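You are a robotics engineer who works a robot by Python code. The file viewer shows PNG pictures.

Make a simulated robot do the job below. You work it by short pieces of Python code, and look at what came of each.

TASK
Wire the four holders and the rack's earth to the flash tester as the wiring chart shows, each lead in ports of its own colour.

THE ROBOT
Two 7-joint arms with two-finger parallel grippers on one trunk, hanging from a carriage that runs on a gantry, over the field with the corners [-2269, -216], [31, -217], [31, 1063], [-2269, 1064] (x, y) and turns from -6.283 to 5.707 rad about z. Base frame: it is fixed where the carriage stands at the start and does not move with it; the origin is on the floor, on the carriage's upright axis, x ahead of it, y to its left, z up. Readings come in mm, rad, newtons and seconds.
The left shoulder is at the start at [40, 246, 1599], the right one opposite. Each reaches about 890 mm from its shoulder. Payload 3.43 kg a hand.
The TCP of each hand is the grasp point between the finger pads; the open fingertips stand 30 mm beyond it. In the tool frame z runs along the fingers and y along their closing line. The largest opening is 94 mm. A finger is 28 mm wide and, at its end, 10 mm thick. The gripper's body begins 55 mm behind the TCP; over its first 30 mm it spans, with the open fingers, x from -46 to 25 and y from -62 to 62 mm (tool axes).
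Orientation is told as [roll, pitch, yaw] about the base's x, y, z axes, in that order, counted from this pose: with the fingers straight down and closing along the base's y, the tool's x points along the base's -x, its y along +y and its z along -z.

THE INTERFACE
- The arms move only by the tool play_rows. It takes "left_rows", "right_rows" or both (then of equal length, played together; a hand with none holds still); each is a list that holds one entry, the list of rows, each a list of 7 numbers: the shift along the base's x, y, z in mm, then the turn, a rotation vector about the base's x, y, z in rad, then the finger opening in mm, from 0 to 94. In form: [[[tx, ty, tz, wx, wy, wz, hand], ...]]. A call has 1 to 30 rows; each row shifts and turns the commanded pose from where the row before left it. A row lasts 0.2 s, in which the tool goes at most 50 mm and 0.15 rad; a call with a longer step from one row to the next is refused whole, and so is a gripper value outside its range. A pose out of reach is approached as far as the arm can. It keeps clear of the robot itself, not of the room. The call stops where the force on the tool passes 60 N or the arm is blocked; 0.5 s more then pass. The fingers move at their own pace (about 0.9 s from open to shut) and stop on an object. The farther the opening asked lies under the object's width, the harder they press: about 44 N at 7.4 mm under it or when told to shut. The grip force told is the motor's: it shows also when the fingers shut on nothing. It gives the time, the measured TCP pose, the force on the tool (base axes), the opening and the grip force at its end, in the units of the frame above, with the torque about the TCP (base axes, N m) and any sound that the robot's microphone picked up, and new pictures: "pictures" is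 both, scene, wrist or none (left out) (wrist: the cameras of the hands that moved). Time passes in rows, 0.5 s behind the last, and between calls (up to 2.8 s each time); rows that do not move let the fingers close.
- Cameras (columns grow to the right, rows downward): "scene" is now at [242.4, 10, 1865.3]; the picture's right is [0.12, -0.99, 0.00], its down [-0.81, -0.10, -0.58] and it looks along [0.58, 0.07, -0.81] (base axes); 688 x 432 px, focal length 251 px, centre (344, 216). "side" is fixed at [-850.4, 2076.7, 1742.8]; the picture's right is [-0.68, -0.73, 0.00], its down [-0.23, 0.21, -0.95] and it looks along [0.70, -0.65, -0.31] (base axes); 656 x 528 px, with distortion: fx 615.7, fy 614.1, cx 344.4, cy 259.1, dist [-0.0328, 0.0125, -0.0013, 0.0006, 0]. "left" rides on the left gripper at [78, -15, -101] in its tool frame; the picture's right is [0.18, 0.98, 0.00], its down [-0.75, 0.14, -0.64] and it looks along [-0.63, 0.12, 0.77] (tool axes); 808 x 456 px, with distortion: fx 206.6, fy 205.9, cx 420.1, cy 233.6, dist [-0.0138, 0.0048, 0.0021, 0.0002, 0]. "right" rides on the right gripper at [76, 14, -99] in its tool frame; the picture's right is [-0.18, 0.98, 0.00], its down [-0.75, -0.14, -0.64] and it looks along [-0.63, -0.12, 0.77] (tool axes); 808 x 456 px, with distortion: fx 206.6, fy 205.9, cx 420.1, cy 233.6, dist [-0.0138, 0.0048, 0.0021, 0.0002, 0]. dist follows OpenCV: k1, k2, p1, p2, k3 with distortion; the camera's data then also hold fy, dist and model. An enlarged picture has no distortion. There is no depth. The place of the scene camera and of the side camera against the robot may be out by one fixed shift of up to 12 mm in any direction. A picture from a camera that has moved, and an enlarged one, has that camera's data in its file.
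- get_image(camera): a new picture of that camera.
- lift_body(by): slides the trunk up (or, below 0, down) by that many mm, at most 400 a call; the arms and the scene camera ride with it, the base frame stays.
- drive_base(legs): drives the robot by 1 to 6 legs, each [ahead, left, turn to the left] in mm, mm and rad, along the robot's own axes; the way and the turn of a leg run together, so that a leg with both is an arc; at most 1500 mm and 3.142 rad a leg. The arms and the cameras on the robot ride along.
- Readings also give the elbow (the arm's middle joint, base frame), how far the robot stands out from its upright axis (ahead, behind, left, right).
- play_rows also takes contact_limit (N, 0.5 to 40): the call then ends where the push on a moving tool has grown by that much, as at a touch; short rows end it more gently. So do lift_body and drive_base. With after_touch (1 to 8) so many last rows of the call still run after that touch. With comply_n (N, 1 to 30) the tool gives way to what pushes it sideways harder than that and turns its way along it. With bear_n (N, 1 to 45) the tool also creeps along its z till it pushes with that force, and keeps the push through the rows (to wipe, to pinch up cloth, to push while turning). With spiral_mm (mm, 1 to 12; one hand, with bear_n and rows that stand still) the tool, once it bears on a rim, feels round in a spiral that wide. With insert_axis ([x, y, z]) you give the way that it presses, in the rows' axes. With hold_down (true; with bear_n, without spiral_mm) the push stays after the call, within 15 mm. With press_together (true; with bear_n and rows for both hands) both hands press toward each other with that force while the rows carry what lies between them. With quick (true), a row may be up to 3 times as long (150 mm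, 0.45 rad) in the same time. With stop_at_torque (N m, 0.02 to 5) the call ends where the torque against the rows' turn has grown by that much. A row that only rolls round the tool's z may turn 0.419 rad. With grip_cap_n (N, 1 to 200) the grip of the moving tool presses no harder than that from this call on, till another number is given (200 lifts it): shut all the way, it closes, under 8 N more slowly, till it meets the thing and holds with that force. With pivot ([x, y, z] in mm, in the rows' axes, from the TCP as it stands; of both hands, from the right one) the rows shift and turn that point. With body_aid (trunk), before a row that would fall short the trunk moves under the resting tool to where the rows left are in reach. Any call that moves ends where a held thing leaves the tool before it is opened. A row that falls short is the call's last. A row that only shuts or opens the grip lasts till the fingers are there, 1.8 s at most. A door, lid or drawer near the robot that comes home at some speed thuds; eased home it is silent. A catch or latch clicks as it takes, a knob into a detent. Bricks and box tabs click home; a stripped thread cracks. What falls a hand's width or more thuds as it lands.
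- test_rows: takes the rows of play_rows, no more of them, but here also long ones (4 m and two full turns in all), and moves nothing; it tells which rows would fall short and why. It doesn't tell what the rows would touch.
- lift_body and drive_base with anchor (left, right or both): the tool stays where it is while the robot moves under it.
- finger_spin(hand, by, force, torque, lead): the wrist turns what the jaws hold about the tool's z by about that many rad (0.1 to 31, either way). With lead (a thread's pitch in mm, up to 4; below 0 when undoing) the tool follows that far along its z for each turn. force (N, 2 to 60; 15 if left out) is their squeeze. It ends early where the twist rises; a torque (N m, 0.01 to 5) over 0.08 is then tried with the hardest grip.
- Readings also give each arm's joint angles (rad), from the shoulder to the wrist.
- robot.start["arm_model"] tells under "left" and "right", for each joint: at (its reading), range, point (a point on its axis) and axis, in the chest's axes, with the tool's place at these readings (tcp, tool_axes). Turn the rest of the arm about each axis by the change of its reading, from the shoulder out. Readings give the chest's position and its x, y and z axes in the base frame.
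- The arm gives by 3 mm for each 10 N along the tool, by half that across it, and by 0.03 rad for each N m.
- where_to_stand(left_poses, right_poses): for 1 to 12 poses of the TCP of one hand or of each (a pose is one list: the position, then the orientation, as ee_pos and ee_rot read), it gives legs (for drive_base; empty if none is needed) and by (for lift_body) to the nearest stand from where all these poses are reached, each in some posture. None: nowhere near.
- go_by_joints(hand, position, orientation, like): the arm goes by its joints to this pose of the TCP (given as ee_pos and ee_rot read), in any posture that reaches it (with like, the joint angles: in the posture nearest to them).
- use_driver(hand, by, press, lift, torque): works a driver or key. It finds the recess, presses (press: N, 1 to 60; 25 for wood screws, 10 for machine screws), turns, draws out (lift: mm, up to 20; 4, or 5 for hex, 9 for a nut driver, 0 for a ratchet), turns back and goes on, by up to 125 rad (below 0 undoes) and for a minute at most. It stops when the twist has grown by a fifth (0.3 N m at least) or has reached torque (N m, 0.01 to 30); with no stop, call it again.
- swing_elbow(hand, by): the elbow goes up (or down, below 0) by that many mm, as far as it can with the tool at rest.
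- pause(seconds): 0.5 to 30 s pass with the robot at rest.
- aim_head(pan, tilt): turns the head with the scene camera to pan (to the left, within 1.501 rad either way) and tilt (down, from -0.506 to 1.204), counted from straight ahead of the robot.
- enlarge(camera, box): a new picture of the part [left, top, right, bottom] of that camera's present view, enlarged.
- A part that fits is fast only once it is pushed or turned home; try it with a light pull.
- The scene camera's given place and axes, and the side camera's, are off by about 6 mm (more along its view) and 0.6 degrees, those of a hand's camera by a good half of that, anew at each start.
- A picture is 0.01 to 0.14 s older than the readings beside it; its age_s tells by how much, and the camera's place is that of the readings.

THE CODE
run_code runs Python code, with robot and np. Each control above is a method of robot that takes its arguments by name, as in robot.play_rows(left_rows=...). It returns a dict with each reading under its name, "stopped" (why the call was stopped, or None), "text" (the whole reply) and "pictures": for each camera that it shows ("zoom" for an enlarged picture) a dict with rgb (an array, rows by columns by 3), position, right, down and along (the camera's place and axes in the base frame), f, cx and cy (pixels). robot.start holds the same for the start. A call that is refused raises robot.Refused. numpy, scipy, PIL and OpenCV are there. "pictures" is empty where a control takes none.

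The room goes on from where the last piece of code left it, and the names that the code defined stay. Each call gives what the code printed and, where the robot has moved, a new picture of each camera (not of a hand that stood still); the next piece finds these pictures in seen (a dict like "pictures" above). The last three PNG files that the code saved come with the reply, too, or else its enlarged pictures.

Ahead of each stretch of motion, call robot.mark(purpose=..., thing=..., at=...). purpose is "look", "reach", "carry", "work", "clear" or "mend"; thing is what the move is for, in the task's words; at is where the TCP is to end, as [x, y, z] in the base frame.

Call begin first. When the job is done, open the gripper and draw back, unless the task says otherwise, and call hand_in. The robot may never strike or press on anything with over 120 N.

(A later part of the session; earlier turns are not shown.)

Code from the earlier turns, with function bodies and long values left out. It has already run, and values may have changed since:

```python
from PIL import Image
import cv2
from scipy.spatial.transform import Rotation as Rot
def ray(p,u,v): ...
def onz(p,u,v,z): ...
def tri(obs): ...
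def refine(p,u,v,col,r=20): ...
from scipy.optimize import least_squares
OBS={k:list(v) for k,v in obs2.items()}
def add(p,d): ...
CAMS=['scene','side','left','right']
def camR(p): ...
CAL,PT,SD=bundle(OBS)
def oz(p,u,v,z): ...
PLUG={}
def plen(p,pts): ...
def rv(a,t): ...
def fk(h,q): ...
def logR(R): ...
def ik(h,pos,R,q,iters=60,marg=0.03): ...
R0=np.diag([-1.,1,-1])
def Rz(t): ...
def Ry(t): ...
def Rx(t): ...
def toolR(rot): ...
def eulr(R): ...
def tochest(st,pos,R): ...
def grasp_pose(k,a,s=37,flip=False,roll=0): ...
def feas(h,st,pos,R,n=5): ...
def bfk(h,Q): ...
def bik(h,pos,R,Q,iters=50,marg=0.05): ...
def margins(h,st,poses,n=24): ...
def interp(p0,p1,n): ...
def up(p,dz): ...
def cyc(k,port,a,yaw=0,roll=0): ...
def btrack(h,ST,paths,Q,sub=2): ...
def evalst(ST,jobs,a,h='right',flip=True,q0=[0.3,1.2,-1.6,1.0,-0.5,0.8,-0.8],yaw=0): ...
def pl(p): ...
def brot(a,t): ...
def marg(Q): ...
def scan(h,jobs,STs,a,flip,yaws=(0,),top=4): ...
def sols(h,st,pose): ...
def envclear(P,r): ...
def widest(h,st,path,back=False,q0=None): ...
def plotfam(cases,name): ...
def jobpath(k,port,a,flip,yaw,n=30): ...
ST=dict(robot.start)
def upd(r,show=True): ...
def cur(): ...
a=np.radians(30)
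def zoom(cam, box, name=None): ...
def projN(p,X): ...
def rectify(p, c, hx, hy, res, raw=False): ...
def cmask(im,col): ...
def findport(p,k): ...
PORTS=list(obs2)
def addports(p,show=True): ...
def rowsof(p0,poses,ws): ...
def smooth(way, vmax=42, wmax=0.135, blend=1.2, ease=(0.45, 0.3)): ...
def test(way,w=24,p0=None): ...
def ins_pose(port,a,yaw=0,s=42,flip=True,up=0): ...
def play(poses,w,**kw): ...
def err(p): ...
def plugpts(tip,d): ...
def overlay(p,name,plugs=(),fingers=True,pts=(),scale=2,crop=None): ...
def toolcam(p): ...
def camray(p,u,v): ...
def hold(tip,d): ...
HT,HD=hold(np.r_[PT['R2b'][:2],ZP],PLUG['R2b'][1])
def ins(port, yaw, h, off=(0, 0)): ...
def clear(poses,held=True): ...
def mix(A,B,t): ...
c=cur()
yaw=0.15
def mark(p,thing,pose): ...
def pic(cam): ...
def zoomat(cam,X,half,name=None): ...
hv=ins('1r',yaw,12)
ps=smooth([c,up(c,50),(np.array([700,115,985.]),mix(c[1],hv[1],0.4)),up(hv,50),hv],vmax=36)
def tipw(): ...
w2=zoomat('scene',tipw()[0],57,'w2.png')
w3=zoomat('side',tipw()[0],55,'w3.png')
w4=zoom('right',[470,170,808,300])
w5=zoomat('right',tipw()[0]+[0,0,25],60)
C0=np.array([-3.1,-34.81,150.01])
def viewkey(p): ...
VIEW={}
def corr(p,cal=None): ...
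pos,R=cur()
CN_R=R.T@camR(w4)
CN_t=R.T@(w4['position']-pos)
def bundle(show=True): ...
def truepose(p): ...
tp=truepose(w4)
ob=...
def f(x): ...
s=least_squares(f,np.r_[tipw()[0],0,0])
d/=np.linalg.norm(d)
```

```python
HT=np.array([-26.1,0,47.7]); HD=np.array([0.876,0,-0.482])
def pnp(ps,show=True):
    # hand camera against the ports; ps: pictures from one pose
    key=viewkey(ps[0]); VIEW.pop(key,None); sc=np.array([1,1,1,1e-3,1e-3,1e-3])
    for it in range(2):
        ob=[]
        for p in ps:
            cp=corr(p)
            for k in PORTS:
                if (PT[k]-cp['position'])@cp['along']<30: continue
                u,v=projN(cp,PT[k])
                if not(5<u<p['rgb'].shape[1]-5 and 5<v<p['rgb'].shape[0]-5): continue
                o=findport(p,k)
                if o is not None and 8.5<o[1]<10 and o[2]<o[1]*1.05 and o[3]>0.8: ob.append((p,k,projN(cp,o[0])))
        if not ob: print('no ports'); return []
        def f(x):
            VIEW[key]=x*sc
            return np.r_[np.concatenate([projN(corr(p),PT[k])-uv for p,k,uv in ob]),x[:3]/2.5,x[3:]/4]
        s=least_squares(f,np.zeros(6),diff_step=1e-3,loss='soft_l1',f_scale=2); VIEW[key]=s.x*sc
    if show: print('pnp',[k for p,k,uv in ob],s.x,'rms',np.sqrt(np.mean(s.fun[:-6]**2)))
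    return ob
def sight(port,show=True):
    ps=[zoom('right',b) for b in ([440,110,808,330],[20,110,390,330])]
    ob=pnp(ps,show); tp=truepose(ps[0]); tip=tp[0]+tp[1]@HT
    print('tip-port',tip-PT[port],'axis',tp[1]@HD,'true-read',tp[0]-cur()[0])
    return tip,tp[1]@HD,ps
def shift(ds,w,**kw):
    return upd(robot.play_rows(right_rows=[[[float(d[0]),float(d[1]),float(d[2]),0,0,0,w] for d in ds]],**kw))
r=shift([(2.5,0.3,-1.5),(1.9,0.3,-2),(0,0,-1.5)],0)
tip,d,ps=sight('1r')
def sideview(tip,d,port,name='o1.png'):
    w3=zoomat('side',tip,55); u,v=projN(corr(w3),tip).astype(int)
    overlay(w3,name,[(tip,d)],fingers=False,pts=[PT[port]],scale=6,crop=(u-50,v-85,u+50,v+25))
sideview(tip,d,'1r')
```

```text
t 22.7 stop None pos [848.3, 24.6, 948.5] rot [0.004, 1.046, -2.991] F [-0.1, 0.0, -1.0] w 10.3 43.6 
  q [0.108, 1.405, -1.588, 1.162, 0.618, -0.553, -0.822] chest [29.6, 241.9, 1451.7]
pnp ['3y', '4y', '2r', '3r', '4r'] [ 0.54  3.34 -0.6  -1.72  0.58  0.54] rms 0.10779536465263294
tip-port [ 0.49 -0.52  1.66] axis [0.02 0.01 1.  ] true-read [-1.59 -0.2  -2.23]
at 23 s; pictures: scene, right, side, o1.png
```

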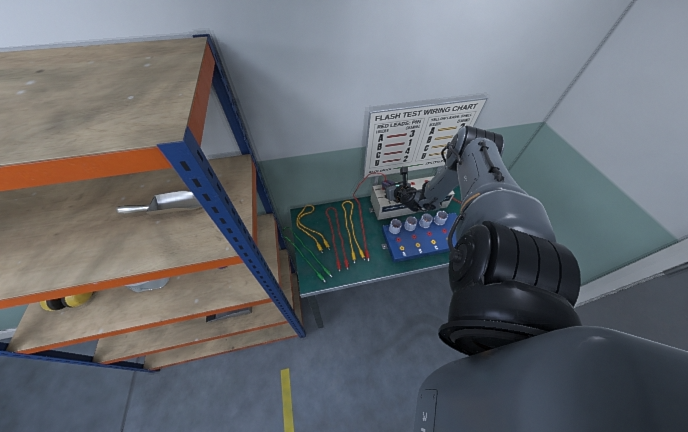

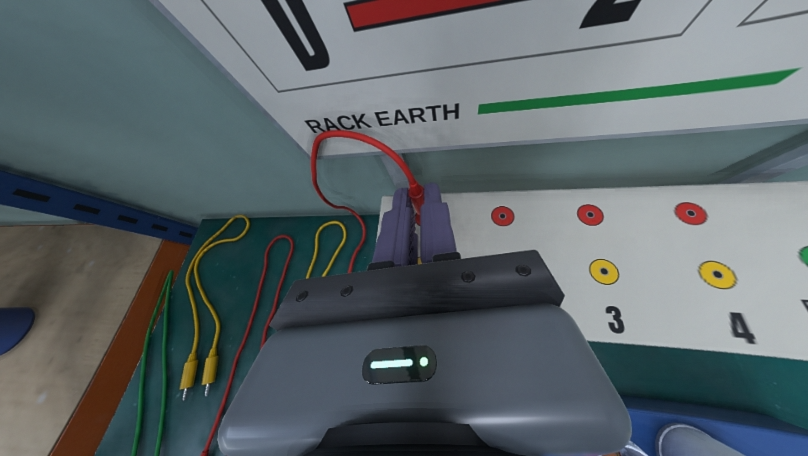

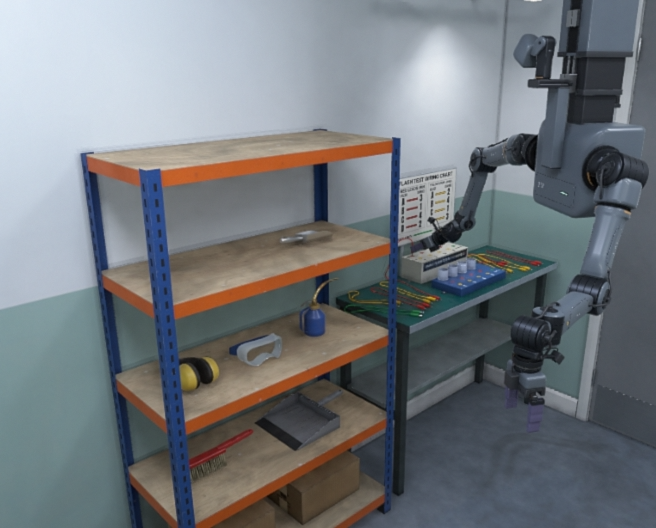

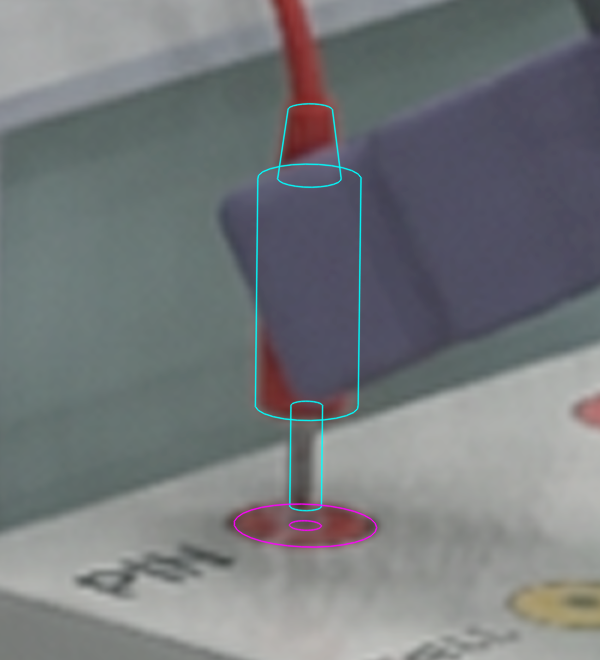

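```python
mark('work','red lead',up(cur(),-16))
r=shift([(-0.3,0.3,-1.2)]+[(0,0,-1.2)]*14,0,contact_limit=8); print(r['text'][-700:])
tip,d,ps=sight('1r'); sideview(tip,d,'1r')
```

```text
t 25.9 stop stopped in row 13 (right hand): the force on the tool changed by as much as was asked; the commanded pose now lies on the row's line, as far along as the tool got pos [847.6, 23.7, 936.3] rot [0.003, 1.05, -2.994] F [0.1, 0.1, -0.1] w 10.3 44.0 
  q [0.101, 1.368, -1.587, 1.121, 0.623, -0.552, -0.819] chest [30.1, 242.0, 1453.5]
ight_wrist_torque: [0.0, -0.01, -0.01]
right_gripper_width: 10.3
right_gripper_force: 44.0
right_joint angles: [0.101, 1.368, -1.587, 1.121, 0.623, -0.552, -0.819]
right_elbow: [546.8, -3.9, 1354.2]
right joints allow a turn about the tool's z of: [4.014, -2.269]
trunk travel left (down, up): [-606.0, 175.0]
robot x, y, heading: [29.2, 242.1, 1.043]
stands out: [509.0, 94.0, 615.0, 851.0]
chest position: [30.1, 242.0, 1453.5]
chest axes: [[0.5064, 0.8623, 0.0], [-0.8623, 0.5064, 0.0], [0.0, 0.0, 1.0]]
head pan, tilt: [-1.25, 0.951]
stopped in row 13 (right hand): the force on the tool changed by as much as was asked; the commanded pose now lies on the row's line, as far along as the tool got
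pnp ['3y', '4y', '2r', '3r', '4r'] [ 1.7   2.98  0.77 -1.56  0.08  0.26] rms 0.1274806644835768
tip-port [-0.38  0.02 -8.46] axis [0.02 0.   1.  ] true-read [-1.93  1.12 -0.26]
at 26 s; pictures: scene, right, side, o1.png
```

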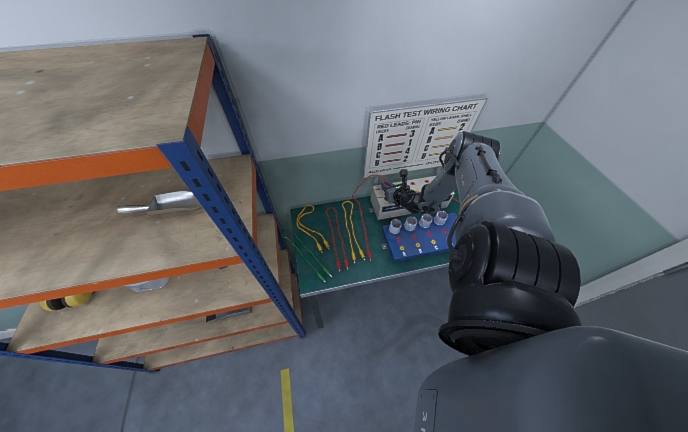

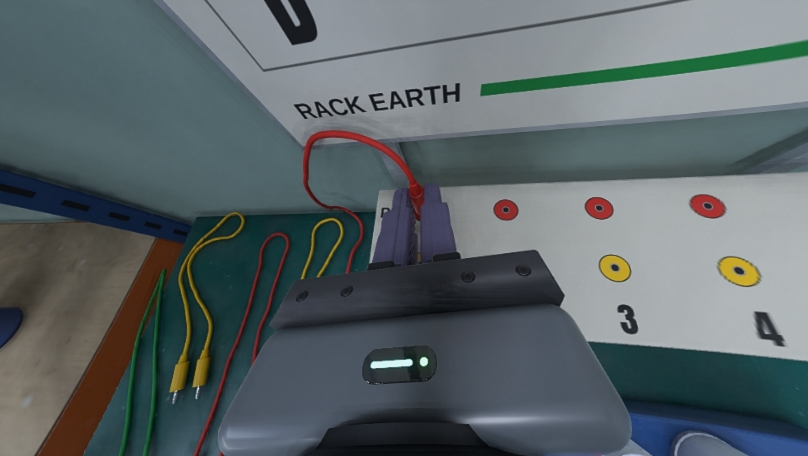

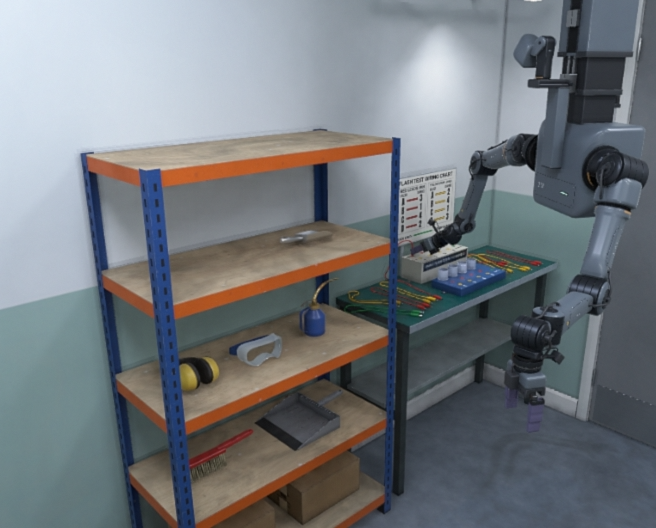

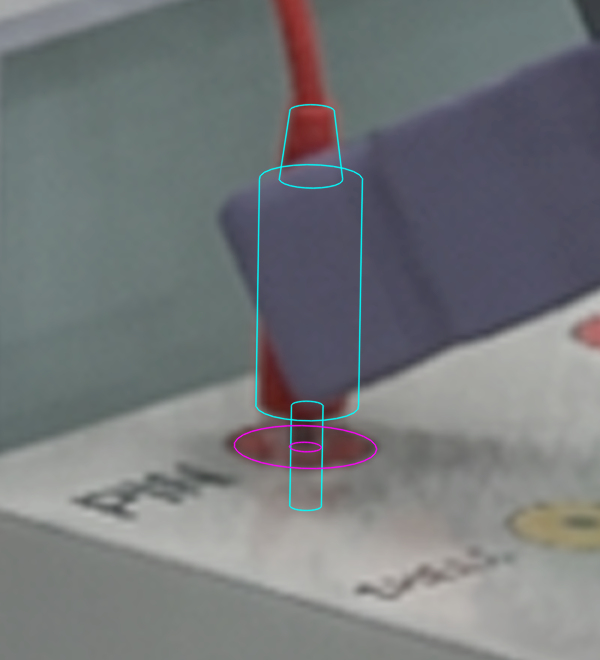

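```python
r=shift([(0,0,-1.0)]*12,0,contact_limit=25); print([l for l in r['text'].split('\n') if 'sound' in l or 'click' in l or 'heard' in l], r.keys())
tip,d,ps=sight('1r'); sideview(tip,d,'1r')
```

```text
t 30.6 stop None pos [847.4, 24.3, 931.5] rot [-0.011, 1.063, -3.001] F [-6.3, 2.4, 15.7] w 10.4 44.4 
  q [0.093, 1.339, -1.588, 1.08, 0.641, -0.548, -0.813] chest [30.5, 242.0, 1453.7]
['heard: snap'] dict_keys(['stopped', 'text', 'clock', 'left_ee_pos', 'left_ee_rot', 'left_contact_force', 'left_wrist_torque', 'left_gripper_width', 'left_gripper_force', 'left_joint angles', 'left_elbow', 'right_ee_pos', 'right_ee_rot', 'right_contact_force', 'right_wrist_torque', 'right_gripper_width', 'right_gripper_force', 'right_joint angles', 'right_elbow', "right joints allow a turn about the tool's z of", 'trunk travel left (down, up)', 'robot x, y, heading', 'stands out', 'chest position', 'chest axes', 'head pan, tilt', 'heard', 'pictures'])
pnp ['3y', '4y', '2r', '3r', '4r'] [ 1.38  1.78  0.36 -1.52  0.31 -0.44] rms 0.13963736156645362
tip-port [  0.88  -0.13 -13.7 ] axis [ 0.01 -0.    1.  ] true-read [-0.98 -0.07 -1.06]
at 31 s; pictures: scene, right, side, o1.png
```

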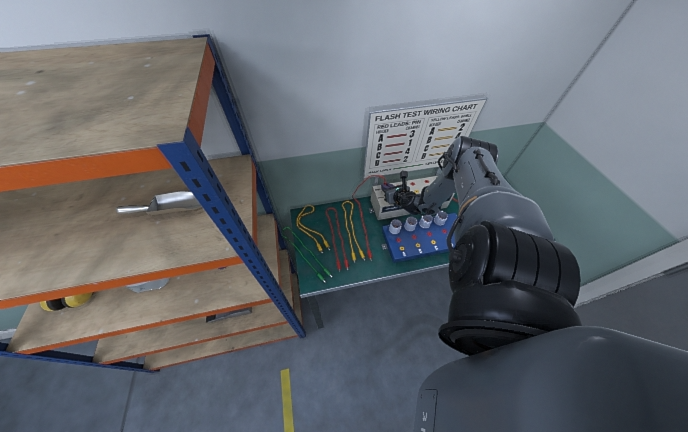

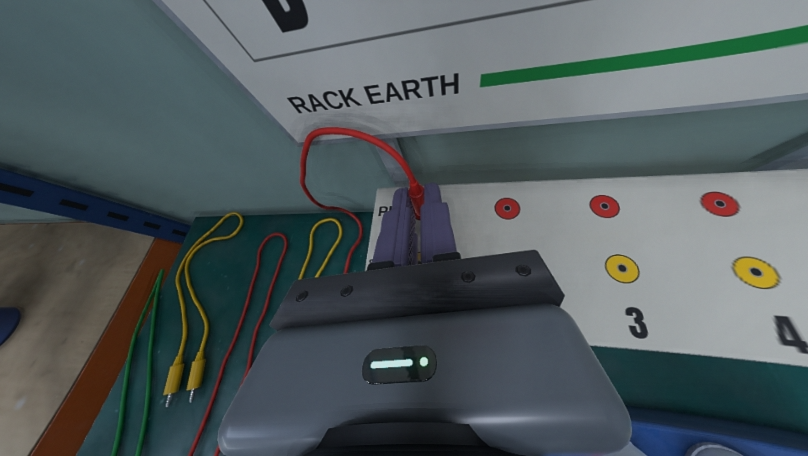

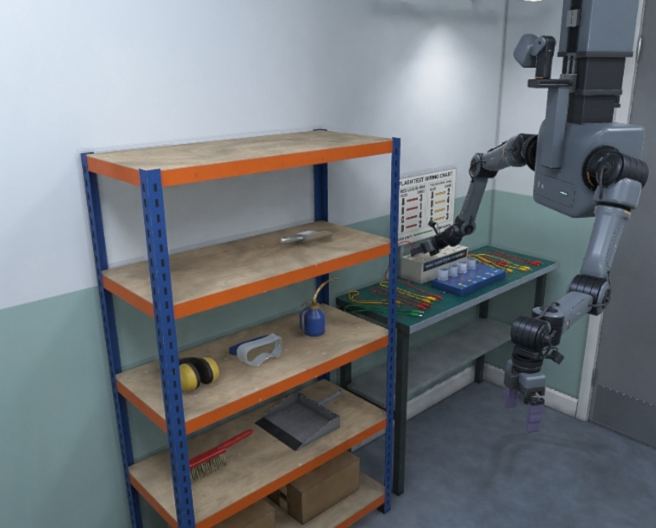

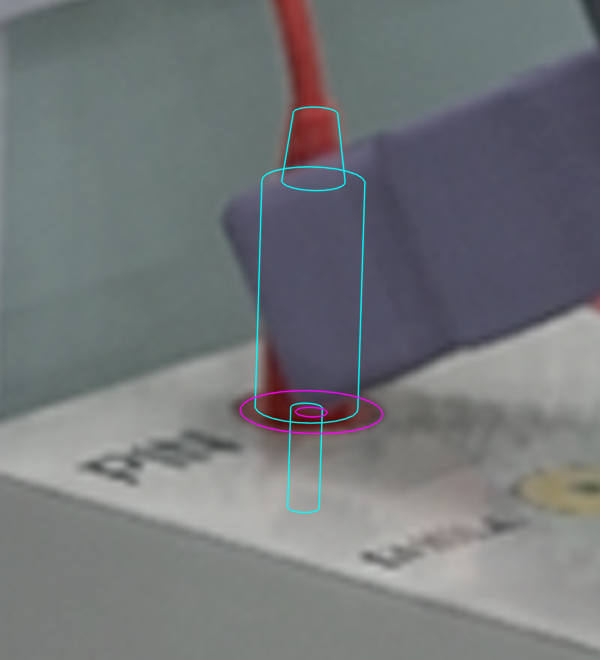

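```python
from scipy.optimize import minimize
from scipy.ndimage import map_coordinates, gaussian_filter
ZP=804.7
def plugpts(tip,d):
    n1=np.cross(d,[0.3,0.5,0.8]); n1/=np.linalg.norm(n1); n2=np.cross(d,n1); t=np.linspace(0,2*np.pi,24,endpoint=False)[:,None]
    circ=lambda s,r: tip+d*s+r*(np.cos(t)*n1+np.sin(t)*n2)
    return [np.r_[circ(0.7,2),circ(14,2)],np.r_[circ(14,6),circ(44,6)],np.r_[circ(44,3.9),circ(53,2.7)]]
def hullsamp(uv,n=60):
    h=cv2.convexHull(uv.astype(np.float32))[:,0].astype(float); h=np.r_[h,h[:1]]
    s=np.r_[0,np.cumsum(np.linalg.norm(np.diff(h,axis=0),axis=1))]; t=np.linspace(0,s[-1],n,endpoint=False)
    g=lambda t: np.c_[np.interp(t%s[-1],s,h[:,0]),np.interp(t%s[-1],s,h[:,1])]
    P=g(t); T=g(t+0.5)-g(t-0.5); N=np.c_[T[:,1],-T[:,0]]; N/=np.linalg.norm(N,axis=1)[:,None]
    if ((P-P.mean(0))*N).sum()<0: N=-N
    return P,N
def plugscore(cp,m,tip,d,dl):
    X=plugpts(tip,d)[1]; P,N=hullsamp(projN(cp,X))
    g=lambda Q: map_coordinates(m,[Q[:,1]-0.5,Q[:,0]-0.5],order=1)
    return (g(P-dl*N)-g(P+dl*N)).mean()
def fitplug(pics,col,tip,d,rng_=6,z=None):
    z=ZP if z is None else z
    x=np.r_[tip[:2]+d[:2]*29,np.arctan2(d[1],d[0])*20]
    def un(x):
        d=np.array([np.cos(x[2]/20),np.sin(x[2]/20),0]); return np.r_[x[:2],z]-29*d,d
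    for blur in (2.0,0.7):
        L=[]
        for p in pics:
            cp=corr(p); k=p['f']/((np.r_[tip[:2],z]-cp['position'])@cp['along'])
            L.append((cp,gaussian_filter(cmask(p['rgb'],col),blur*k*0.6),blur*k))
        f=lambda x:-np.mean([plugscore(cp,m,*un(x),dl) for cp,m,dl in L])
        if blur>1:
            cand=[x+[i,j,k] for i in np.arange(-rng_,rng_+1,3) for j in np.arange(-rng_,rng_+1,3) for k in (-3,0,3)]
            x=cand[int(np.argmin([f(c) for c in cand]))]
        s=minimize(f,x,method='Nelder-Mead',options=dict(initial_simplex=x+np.r_[np.zeros((1,3)),np.eye(3)*blur],xatol=0.03,fatol=1e-4)); x=s.x
    tip,d=un(x); print('plug',tip,'deg',round(np.degrees(x[2]/20),1),'score',round(-s.fun,2)); return tip,d
def release(thing,w=24):
    F=np.array(ST['right_contact_force']); mark('clear',thing,cur())
    dz=float(np.clip(F[2]*0.38,0,10))
    return upd(robot.play_rows(right_rows=[[[0,0,dz,0,0,0,0],[0,0,0,0,0,0,w]]]))
r=release('red lead')
tip,d,ps=sight('1r')
w2=zoomat('scene',PT['R2a']+[25,0,0],57)
PLUG['R2a']=fitplug([w2],'r',PT['R2a'],PLUG['R2a'][1],15)
overlay(w2,'o2.png',[PLUG['R2a']],fingers=False,scale=1)
```

```text
t 31.7 stop None pos [848.0, 23.6, 931.1] rot [0.004, 1.05, -2.991] F [0.5, 0.4, -0.6] w 24.5 0.1 
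  q [0.094, 1.346, -1.585, 1.089, 0.625, -0.543, -0.813] chest [30.2, 242.1, 1453.5]
pnp ['3y', '4y', '2r', '3r', '4r'] [ 0.46  1.95  0.91 -1.44 -0.78  0.11] rms 0.13774369164510852
tip-port [ -0.01  -1.3  -15.1 ] axis [0.02 0.01 1.  ] true-read [-1.94 -0.08 -1.7 ]
plug [591.47 157.29 804.7 ] deg -2.2 score 0.71
at 32 s; pictures: scene, right, side, o2.png
```

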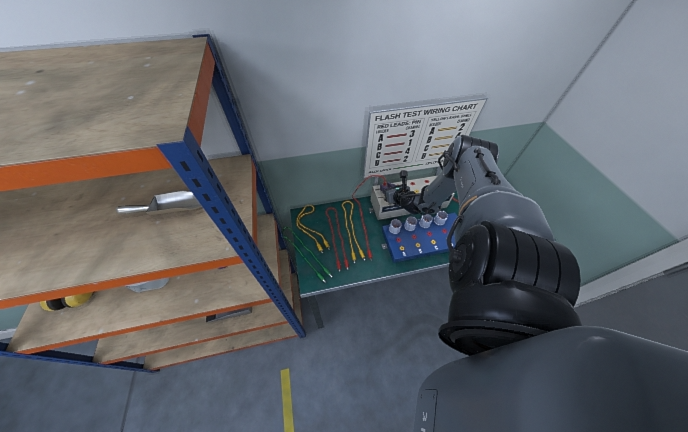

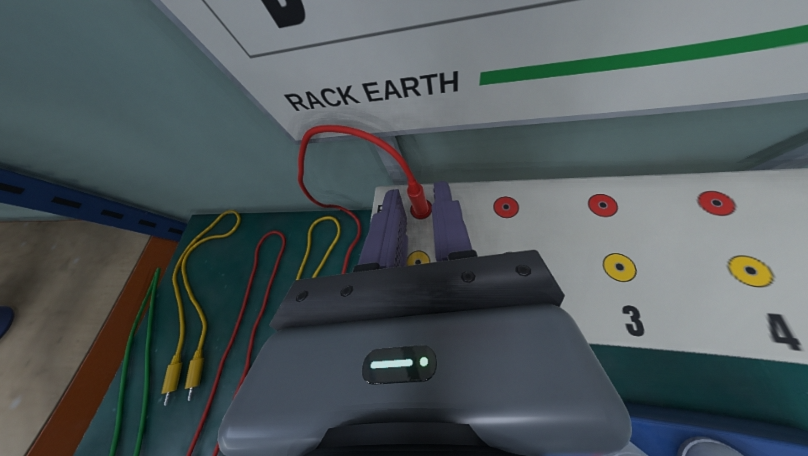

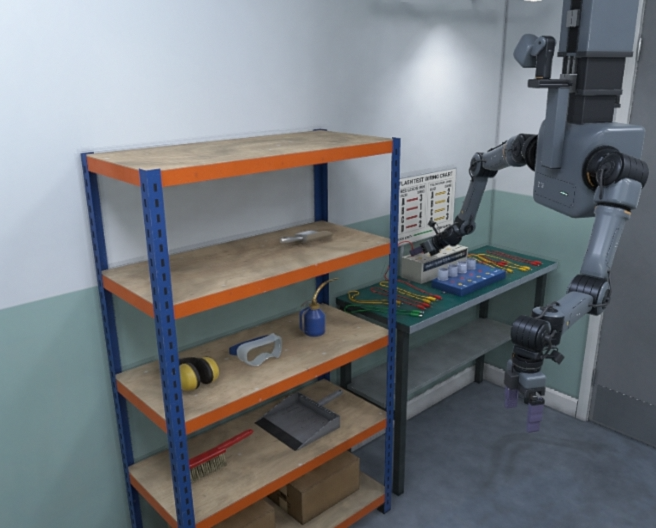

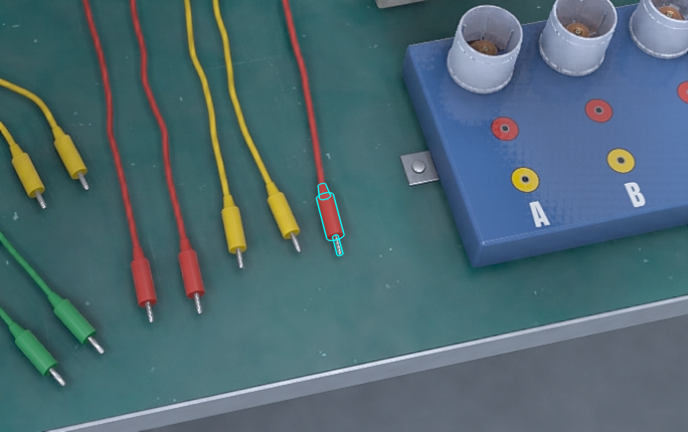

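```python
def guess(p,tipuv,backuv):
    t=oz(p,*tipuv,ZP); b=oz(p,*backuv,ZP); return t,(b-t)/np.linalg.norm(b-t)
PLUG['Y2b']=fitplug([w2],'y',*guess(w2,(298,251),(272,183)),3)
for k in ('Y2a','R1a','R1b','G1','G2','Y1a','Y1b'): print(k,PLUG[k][0],end=' '); PLUG[k]=fitplug([w2],k[0].lower(),*PLUG[k],3)
def gpose(k,s=41.5,roll=0,aa=None,hc=1.6):
    # true tool pose: model corner (14,0,30) hc above the bench
    tip,d=PLUG[k]; R=Rz(np.arctan2(d[1],d[0]))@Rx(roll)@Ry(a if aa is None else aa)@R0@Rz(np.pi)
    C=tip+d*s+np.array([0,0,-6+hc]); return C-R@np.array([14,0,30.]),R
print('first grasp true pose vs read',[ (truepose(p)[0],p['position']) for p,_,_ in OBS['R2b'][-1:]])
g=gpose('R2a'); print(g[0])
c=cur(); b=(c[0]-45*c[1][:,2]+[0,0,15],c[1]); h=up(g,30)
way=[c,b,(np.array([700,90,985.]),mix(c[1],g[1],0.55)),up(g,90),h]
ps=smooth(way); print(len(ps),clear(ps[2:],False),test(ps+[g]))
```

```text
plug [599.34 183.35 804.7 ] deg 7.3 score 0.65
Y2a [595.75 222.17 800.4 ] plug [595.9 224.1 804.7] deg -3.5 score 0.64
R1a [571.75 288.82 800.4 ] plug [571.08 290.03 804.7 ] deg -1.2 score 0.71
R1b [571.69 256.43 800.4 ] plug [570.48 258.01 804.7 ] deg -1.2 score 0.69
G1 [542.34 351.9  800.4 ] plug [541.87 352.55 804.7 ] deg 29.3 score 0.64
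G2 [558.17 323.85 800.4 ] plug [557.49 324.72 804.7 ] deg 29.5 score 0.66
Y1a [669.09 343.2  799.5 ] plug [666.78 344.24 804.7 ] deg 14.4 score 0.56
Y1b [675.47 312.26 800.4 ] plug [674.74 313.21 804.7 ] deg 14.5 score 0.58
first grasp true pose vs read [(array([643.21, 118.94, 832.52]), array([759. , 121.1, 880.9]))]
[635.81 155.61 833.28]
16 {'bench': (32, 13), 'holders': (46, 13), 'tester': (44, 0)} every row is in reach
at 32 s; pictures: scene, side
```

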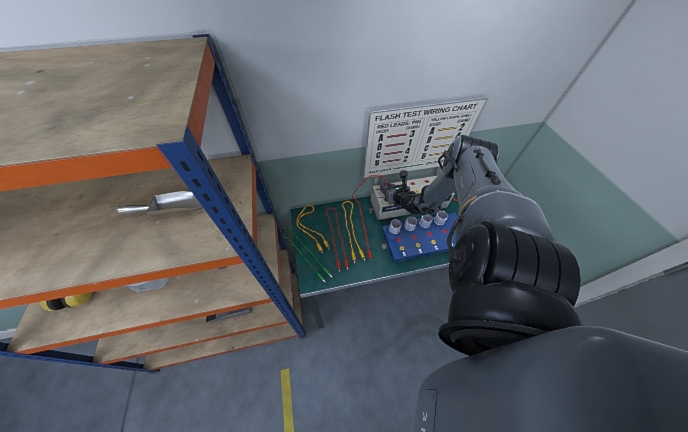

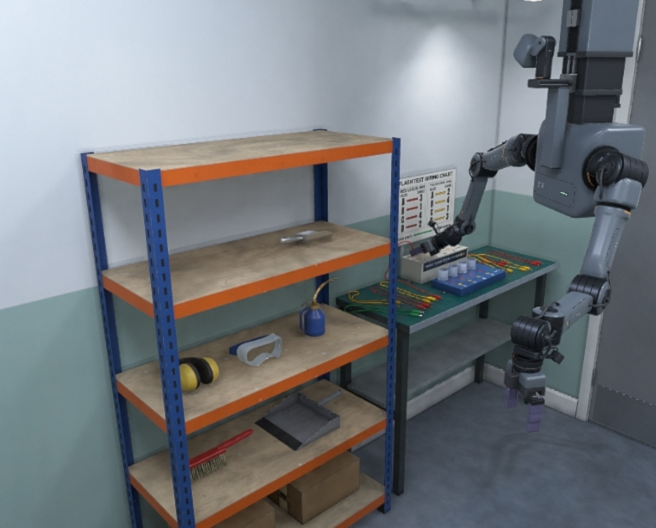

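```python
def togr(k,thing,via=None,w=22,s=41.5,roll=0,go=True,zv=985,back=45,hov=20,aa=None):
    g=gpose(k,s,roll,aa); c=cur(); b=(c[0]-back*c[1][:,2]+[0,0,15],c[1])
    if via is None: via=np.r_[(b[0][:2]*0.45+g[0][:2]*0.55),zv]
    way=[c,b,(np.array(via,float),mix(c[1],g[1],0.55)),up(g,90),up(g,hov)]
    ps=smooth(way); t=test(ps+[g]) if len(ps)<30 else 'too long'; print(len(ps),clear(ps[2:],False),t)
    if not go or t!='every row is in reach': return None
    mark('reach',thing,g); play(ps,[24,24,24]+[w]*(len(ps)-3)); print(err(ps[-1])); return g
def lookgr(k,s=41.5,roll=0,aa=None):
    w1=zoomat('right',PLUG[k][0]+PLUG[k][1]*30,70); w2=zoomat('scene',PLUG[k][0]+PLUG[k][1]*30,57)
    print('hand ',end=''); A=fitplug([w1],k[0].lower(),*PLUG[k],3)
    print('scene ',end=''); B=fitplug([w2],k[0].lower(),*PLUG[k],3)
    overlay(w1,'o1.png',[A],scale=1); overlay(w2,'o2.png',[B],scale=1)
    return A,B
g=togr('R2a','red lead',via=[700,90,985])
A,B=lookgr('R2a')
```

```text
16 {'bench': (22, 13), 'rack': (59, 13), 'holders': (42, 13), 'tester': (44, 0)} every row is in reach
t 35.3 stop None pos [636.2, 156.4, 854.4] rot [-0.004, -0.525, 3.107] F [0.7, -0.1, 0.3] w 22.5 0.1 
  q [0.539, 1.0, -1.29, 0.616, -1.236, 0.492, -1.037] chest [30.1, 242.1, 1453.6]
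(array([0.39, 0.79, 1.12]), array([3.51, 1.27, 1.31]))
hand plug [592.06 156.93 804.7 ] deg -2.4 score 0.73
scene plug [591.24 157.57 804.7 ] deg -3.1 score 0.62
at 35 s; pictures: scene, right, side, o1.png, o2.png
```

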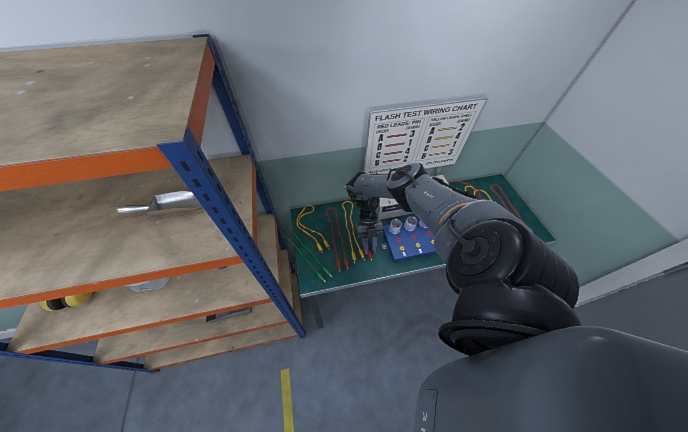

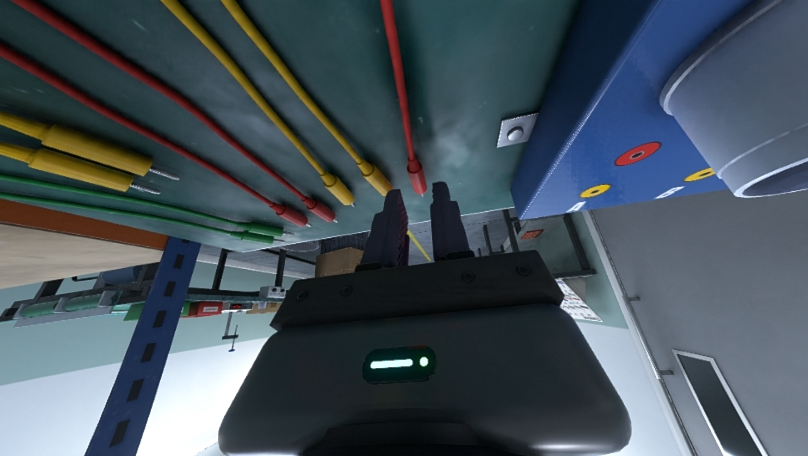

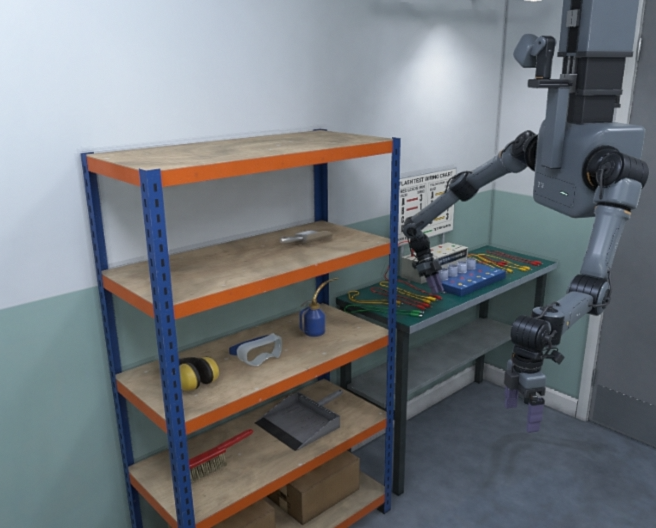

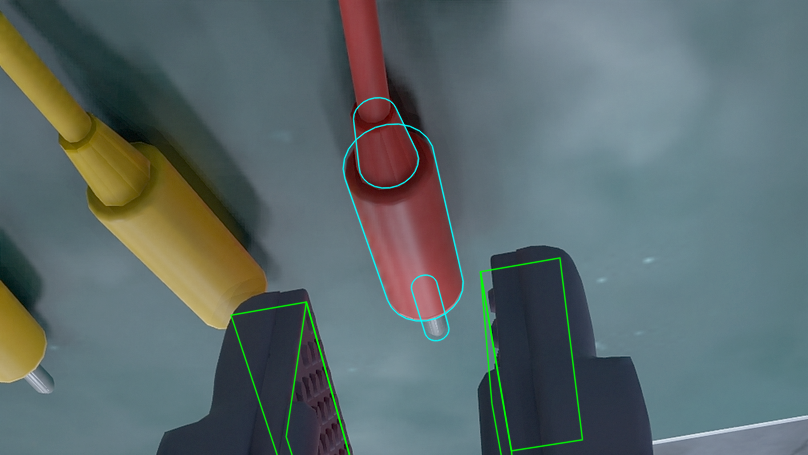

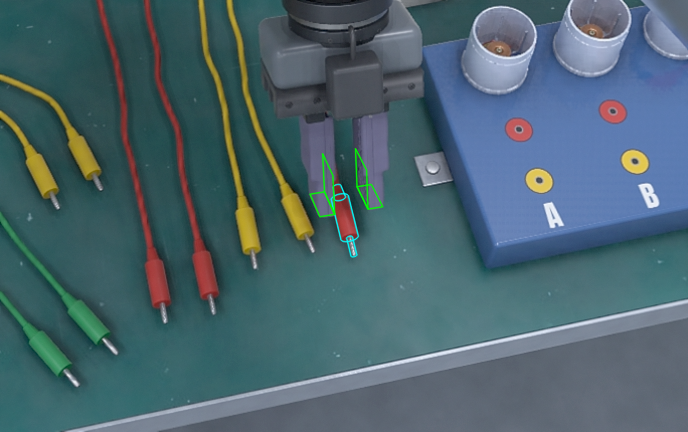

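```python
def grab(k,A,s=41.5,roll=0,w=22,dy=0,aa=None):
    PLUG[k]=A; g=gpose(k,s,roll,aa); g=(g[0]+dy*g[1][:,1],g[1]); c=cur(); H=c[0][2]-g[0][2]
    zs=[z for z in (H-4,H-9,8,5,3,1.8,0.8,0) if z<=H-3]; zs=sorted(set(zs),reverse=True)
    r=play([up(g,z) for z in zs],w,contact_limit=4); print(err(g))
    w1=zoomat('right',A[0]+A[1]*30,60)
    B=fitplug([w1],k[0].lower(),*A,0); pos,R=cur()
    print('plug in tool',R.T@(B[0]-pos),R.T@B[1],'lateral at grip',(R.T@(B[0]+B[1]*38-pos))[1])
    overlay(w1,'o1.png',[B],scale=1)
    return B,r
def shut():
    return upd(robot.play_rows(right_rows=[[[0,0,0,0,0,0,0]]]))
B,r=grab('R2a',A)
```

```text
t 37.1 stop None pos [635.3, 154.1, 833.6] rot [0.005, -0.525, 3.094] F [0.6, 0.5, 0.3] w 22.5 0.2 
  q [0.6, 0.88, -1.487, 0.414, -1.194, 0.642, -1.059] chest [30.0, 242.2, 1453.6]
(array([-1.1 , -0.99,  0.32]), array([-4.26,  1.59, -3.55]))
plug [594.27 156.81 804.7 ] deg -2.4 score 0.67
plug in tool [-21.09  -0.98  45.61] [ 0.87 -0.   -0.5 ] lateral at grip -1.130241071524674
at 37 s; pictures: scene, right, side, o1.png
```

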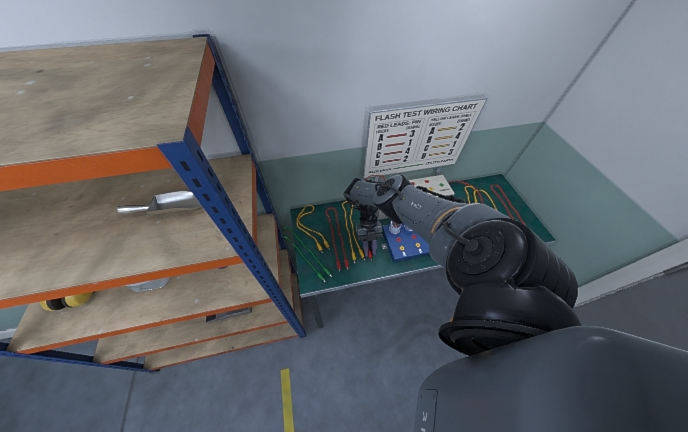

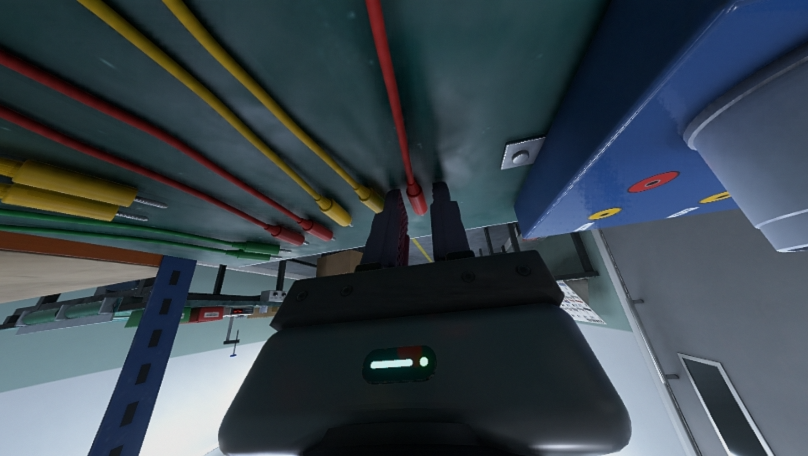

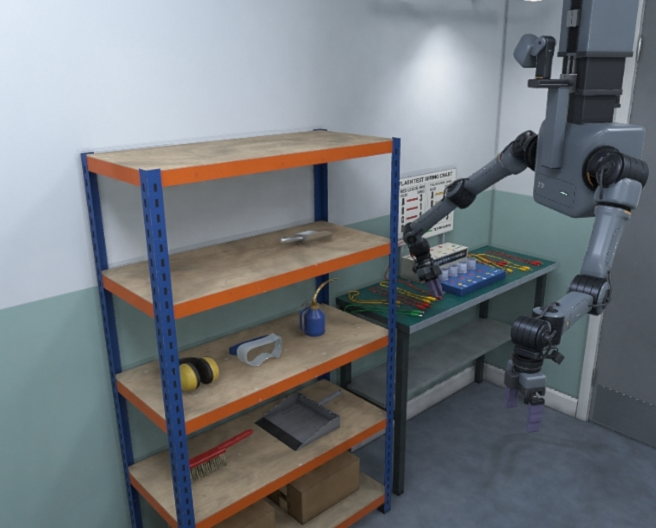

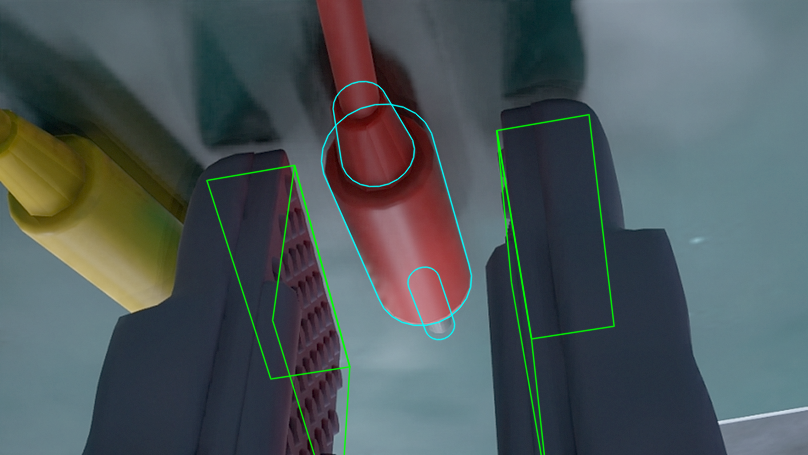

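```python
r=upd(robot.play_rows(right_rows=[[[2.8,0.8,-0.8,0,0,0,22],[0,0,0,0,0,0,0]]]))
HT0=np.array([-26.1,0,47.7]); HD0=np.array([0.876,0,-0.482])
def carryplan(port,yaw,via=None,zv=975,hov=7,over=50,frac=0.45,lift=50):
    c=cur(); hv=ins(port,yaw,hov)
    if via is None: via=np.r_[c[0][:2]*0.55+hv[0][:2]*0.45,zv]
    ps=smooth([c,up(c,lift),(np.array(via,float),mix(c[1],hv[1],frac)),up(hv,over),hv],vmax=38)
    t=test(ps+[ins(port,yaw,-18)],0) if len(ps)<30 else 'too long'
    print(port,yaw,len(ps),clear(ps[2:-2]),t); return ps,t=='every row is in reach'
w1=zoom('right',[365,160,475,230],'w1.png')
for yaw in (0.1,-0.2): ps,ok=carryplan('Br',yaw,via=[600,80,940],frac=0.5)
```

```text
t 37.9 stop None pos [636.7, 156.4, 832.8] rot [0.0, -0.533, 3.101] F [-3.1, 2.2, 9.3] w 10.7 44.5 
  q [0.623, 0.857, -1.569, 0.384, -1.171, 0.712, -1.042] chest [30.0, 242.2, 1453.6]
Br 0.1 16 {'rack': (41, 11), 'holders': (29, 11)} every row is in reach
Br -0.2 16 {'rack': (41, 11), 'holders': (29, 11)} every row is in reach
at 38 s; pictures: scene, right, side, w1.png
```

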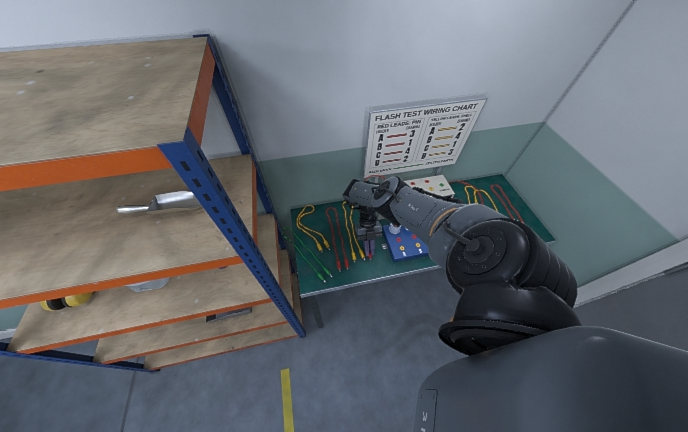

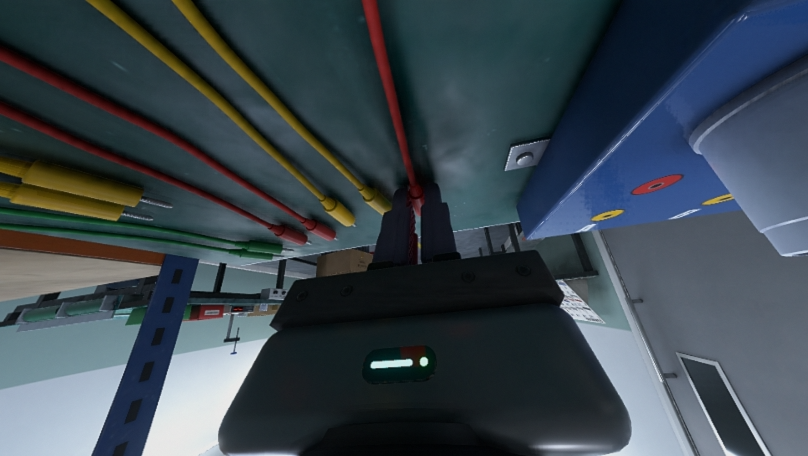

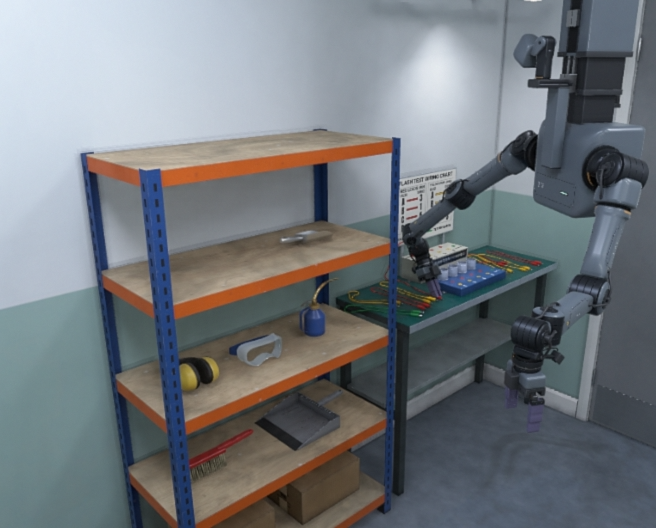

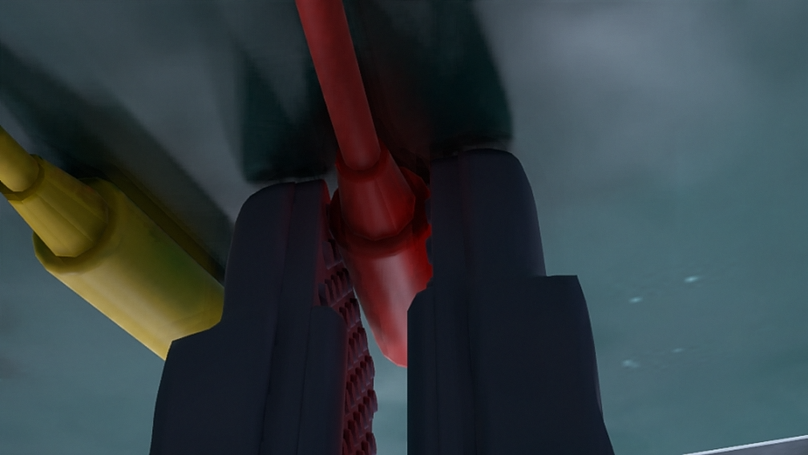

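```python
def sight(port,show=True):
    ps=[zoom('right',b) for b in ([440,90,808,330],[20,90,390,330])]
    ob=pnp(ps,show); tp=truepose(ps[0]); tip=tp[0]+tp[1]@HT
    print('tip-port',tip-PT[port],'axis',tp[1]@HD,'true-read',tp[0]-cur()[0])
    return tip,tp[1]@HD,ps
def sideview(tip,d,port,name='o1.png'):
    w3=zoomat('side',tip,55); w2=zoomat('scene',tip,57); w1=zoom('right',[365,160,475,230]); ims=[]
    for p,sc,bx in ((w3,5,(-50,-80,50,20)),(w2,5,(-50,-65,50,35)),(w1,1,(-250,-330,250,170))):
        u,v=projN(corr(p),tip).astype(int); H,W=p['rgb'].shape[:2]
        overlay(p,'tmp.jpg',[(tip,d)],fingers=False,pts=[PT[port]],scale=sc,crop=(max(u+bx[0],0),max(v+bx[1],0),u+bx[2],v+bx[3])); ims.append(Image.open('tmp.jpg').copy())
    im=Image.new('RGB',(1500,500))
    for i,x in enumerate(ims): im.paste(x,(500*i,0))
    im.save(name)
def carry(port,yaw,thing,**kw):
    ps,ok=carryplan(port,yaw,**kw)
    if not ok: return None
    mark('carry',thing,ins(port,yaw,-14)); play(ps,0); print(err(ps[-1]))
    tip,d,_=sight(port); sideview(tip,d,port); return tip,d
tip,d=carry('Br',0.1,'red lead',via=[600,80,940],frac=0.5,hov=10)
```

```text
Br 0.1 16 {'rack': (44, 11), 'holders': (29, 11)} every row is in reach
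t 41.6 stop None pos [617.5, -44.0, 887.2] rot [-0.005, 1.075, -3.046] F [-0.5, 0.8, 0.0] w 10.7 44.0 
  q [-0.393, 1.117, -1.487, 1.295, 1.33, -0.813, -1.251] chest [30.1, 242.0, 1453.9]
(array([ 1.15, -1.19, -2.73]), array([ 3.09, -6.95, -0.02]))
pnp ['Dy', 'Eg', 'Cr', 'Dr', 'Ay', 'Ar'] [ 1.32  1.25  0.59 -0.77 -0.37 -0.66] rms 0.14395097596172204
tip-port [ 0.52 -0.76  6.94] axis [-0.01 -0.    1.  ] true-read [-1.    0.39 -0.56]
at 42 s; pictures: scene, right, side, o1.png
```

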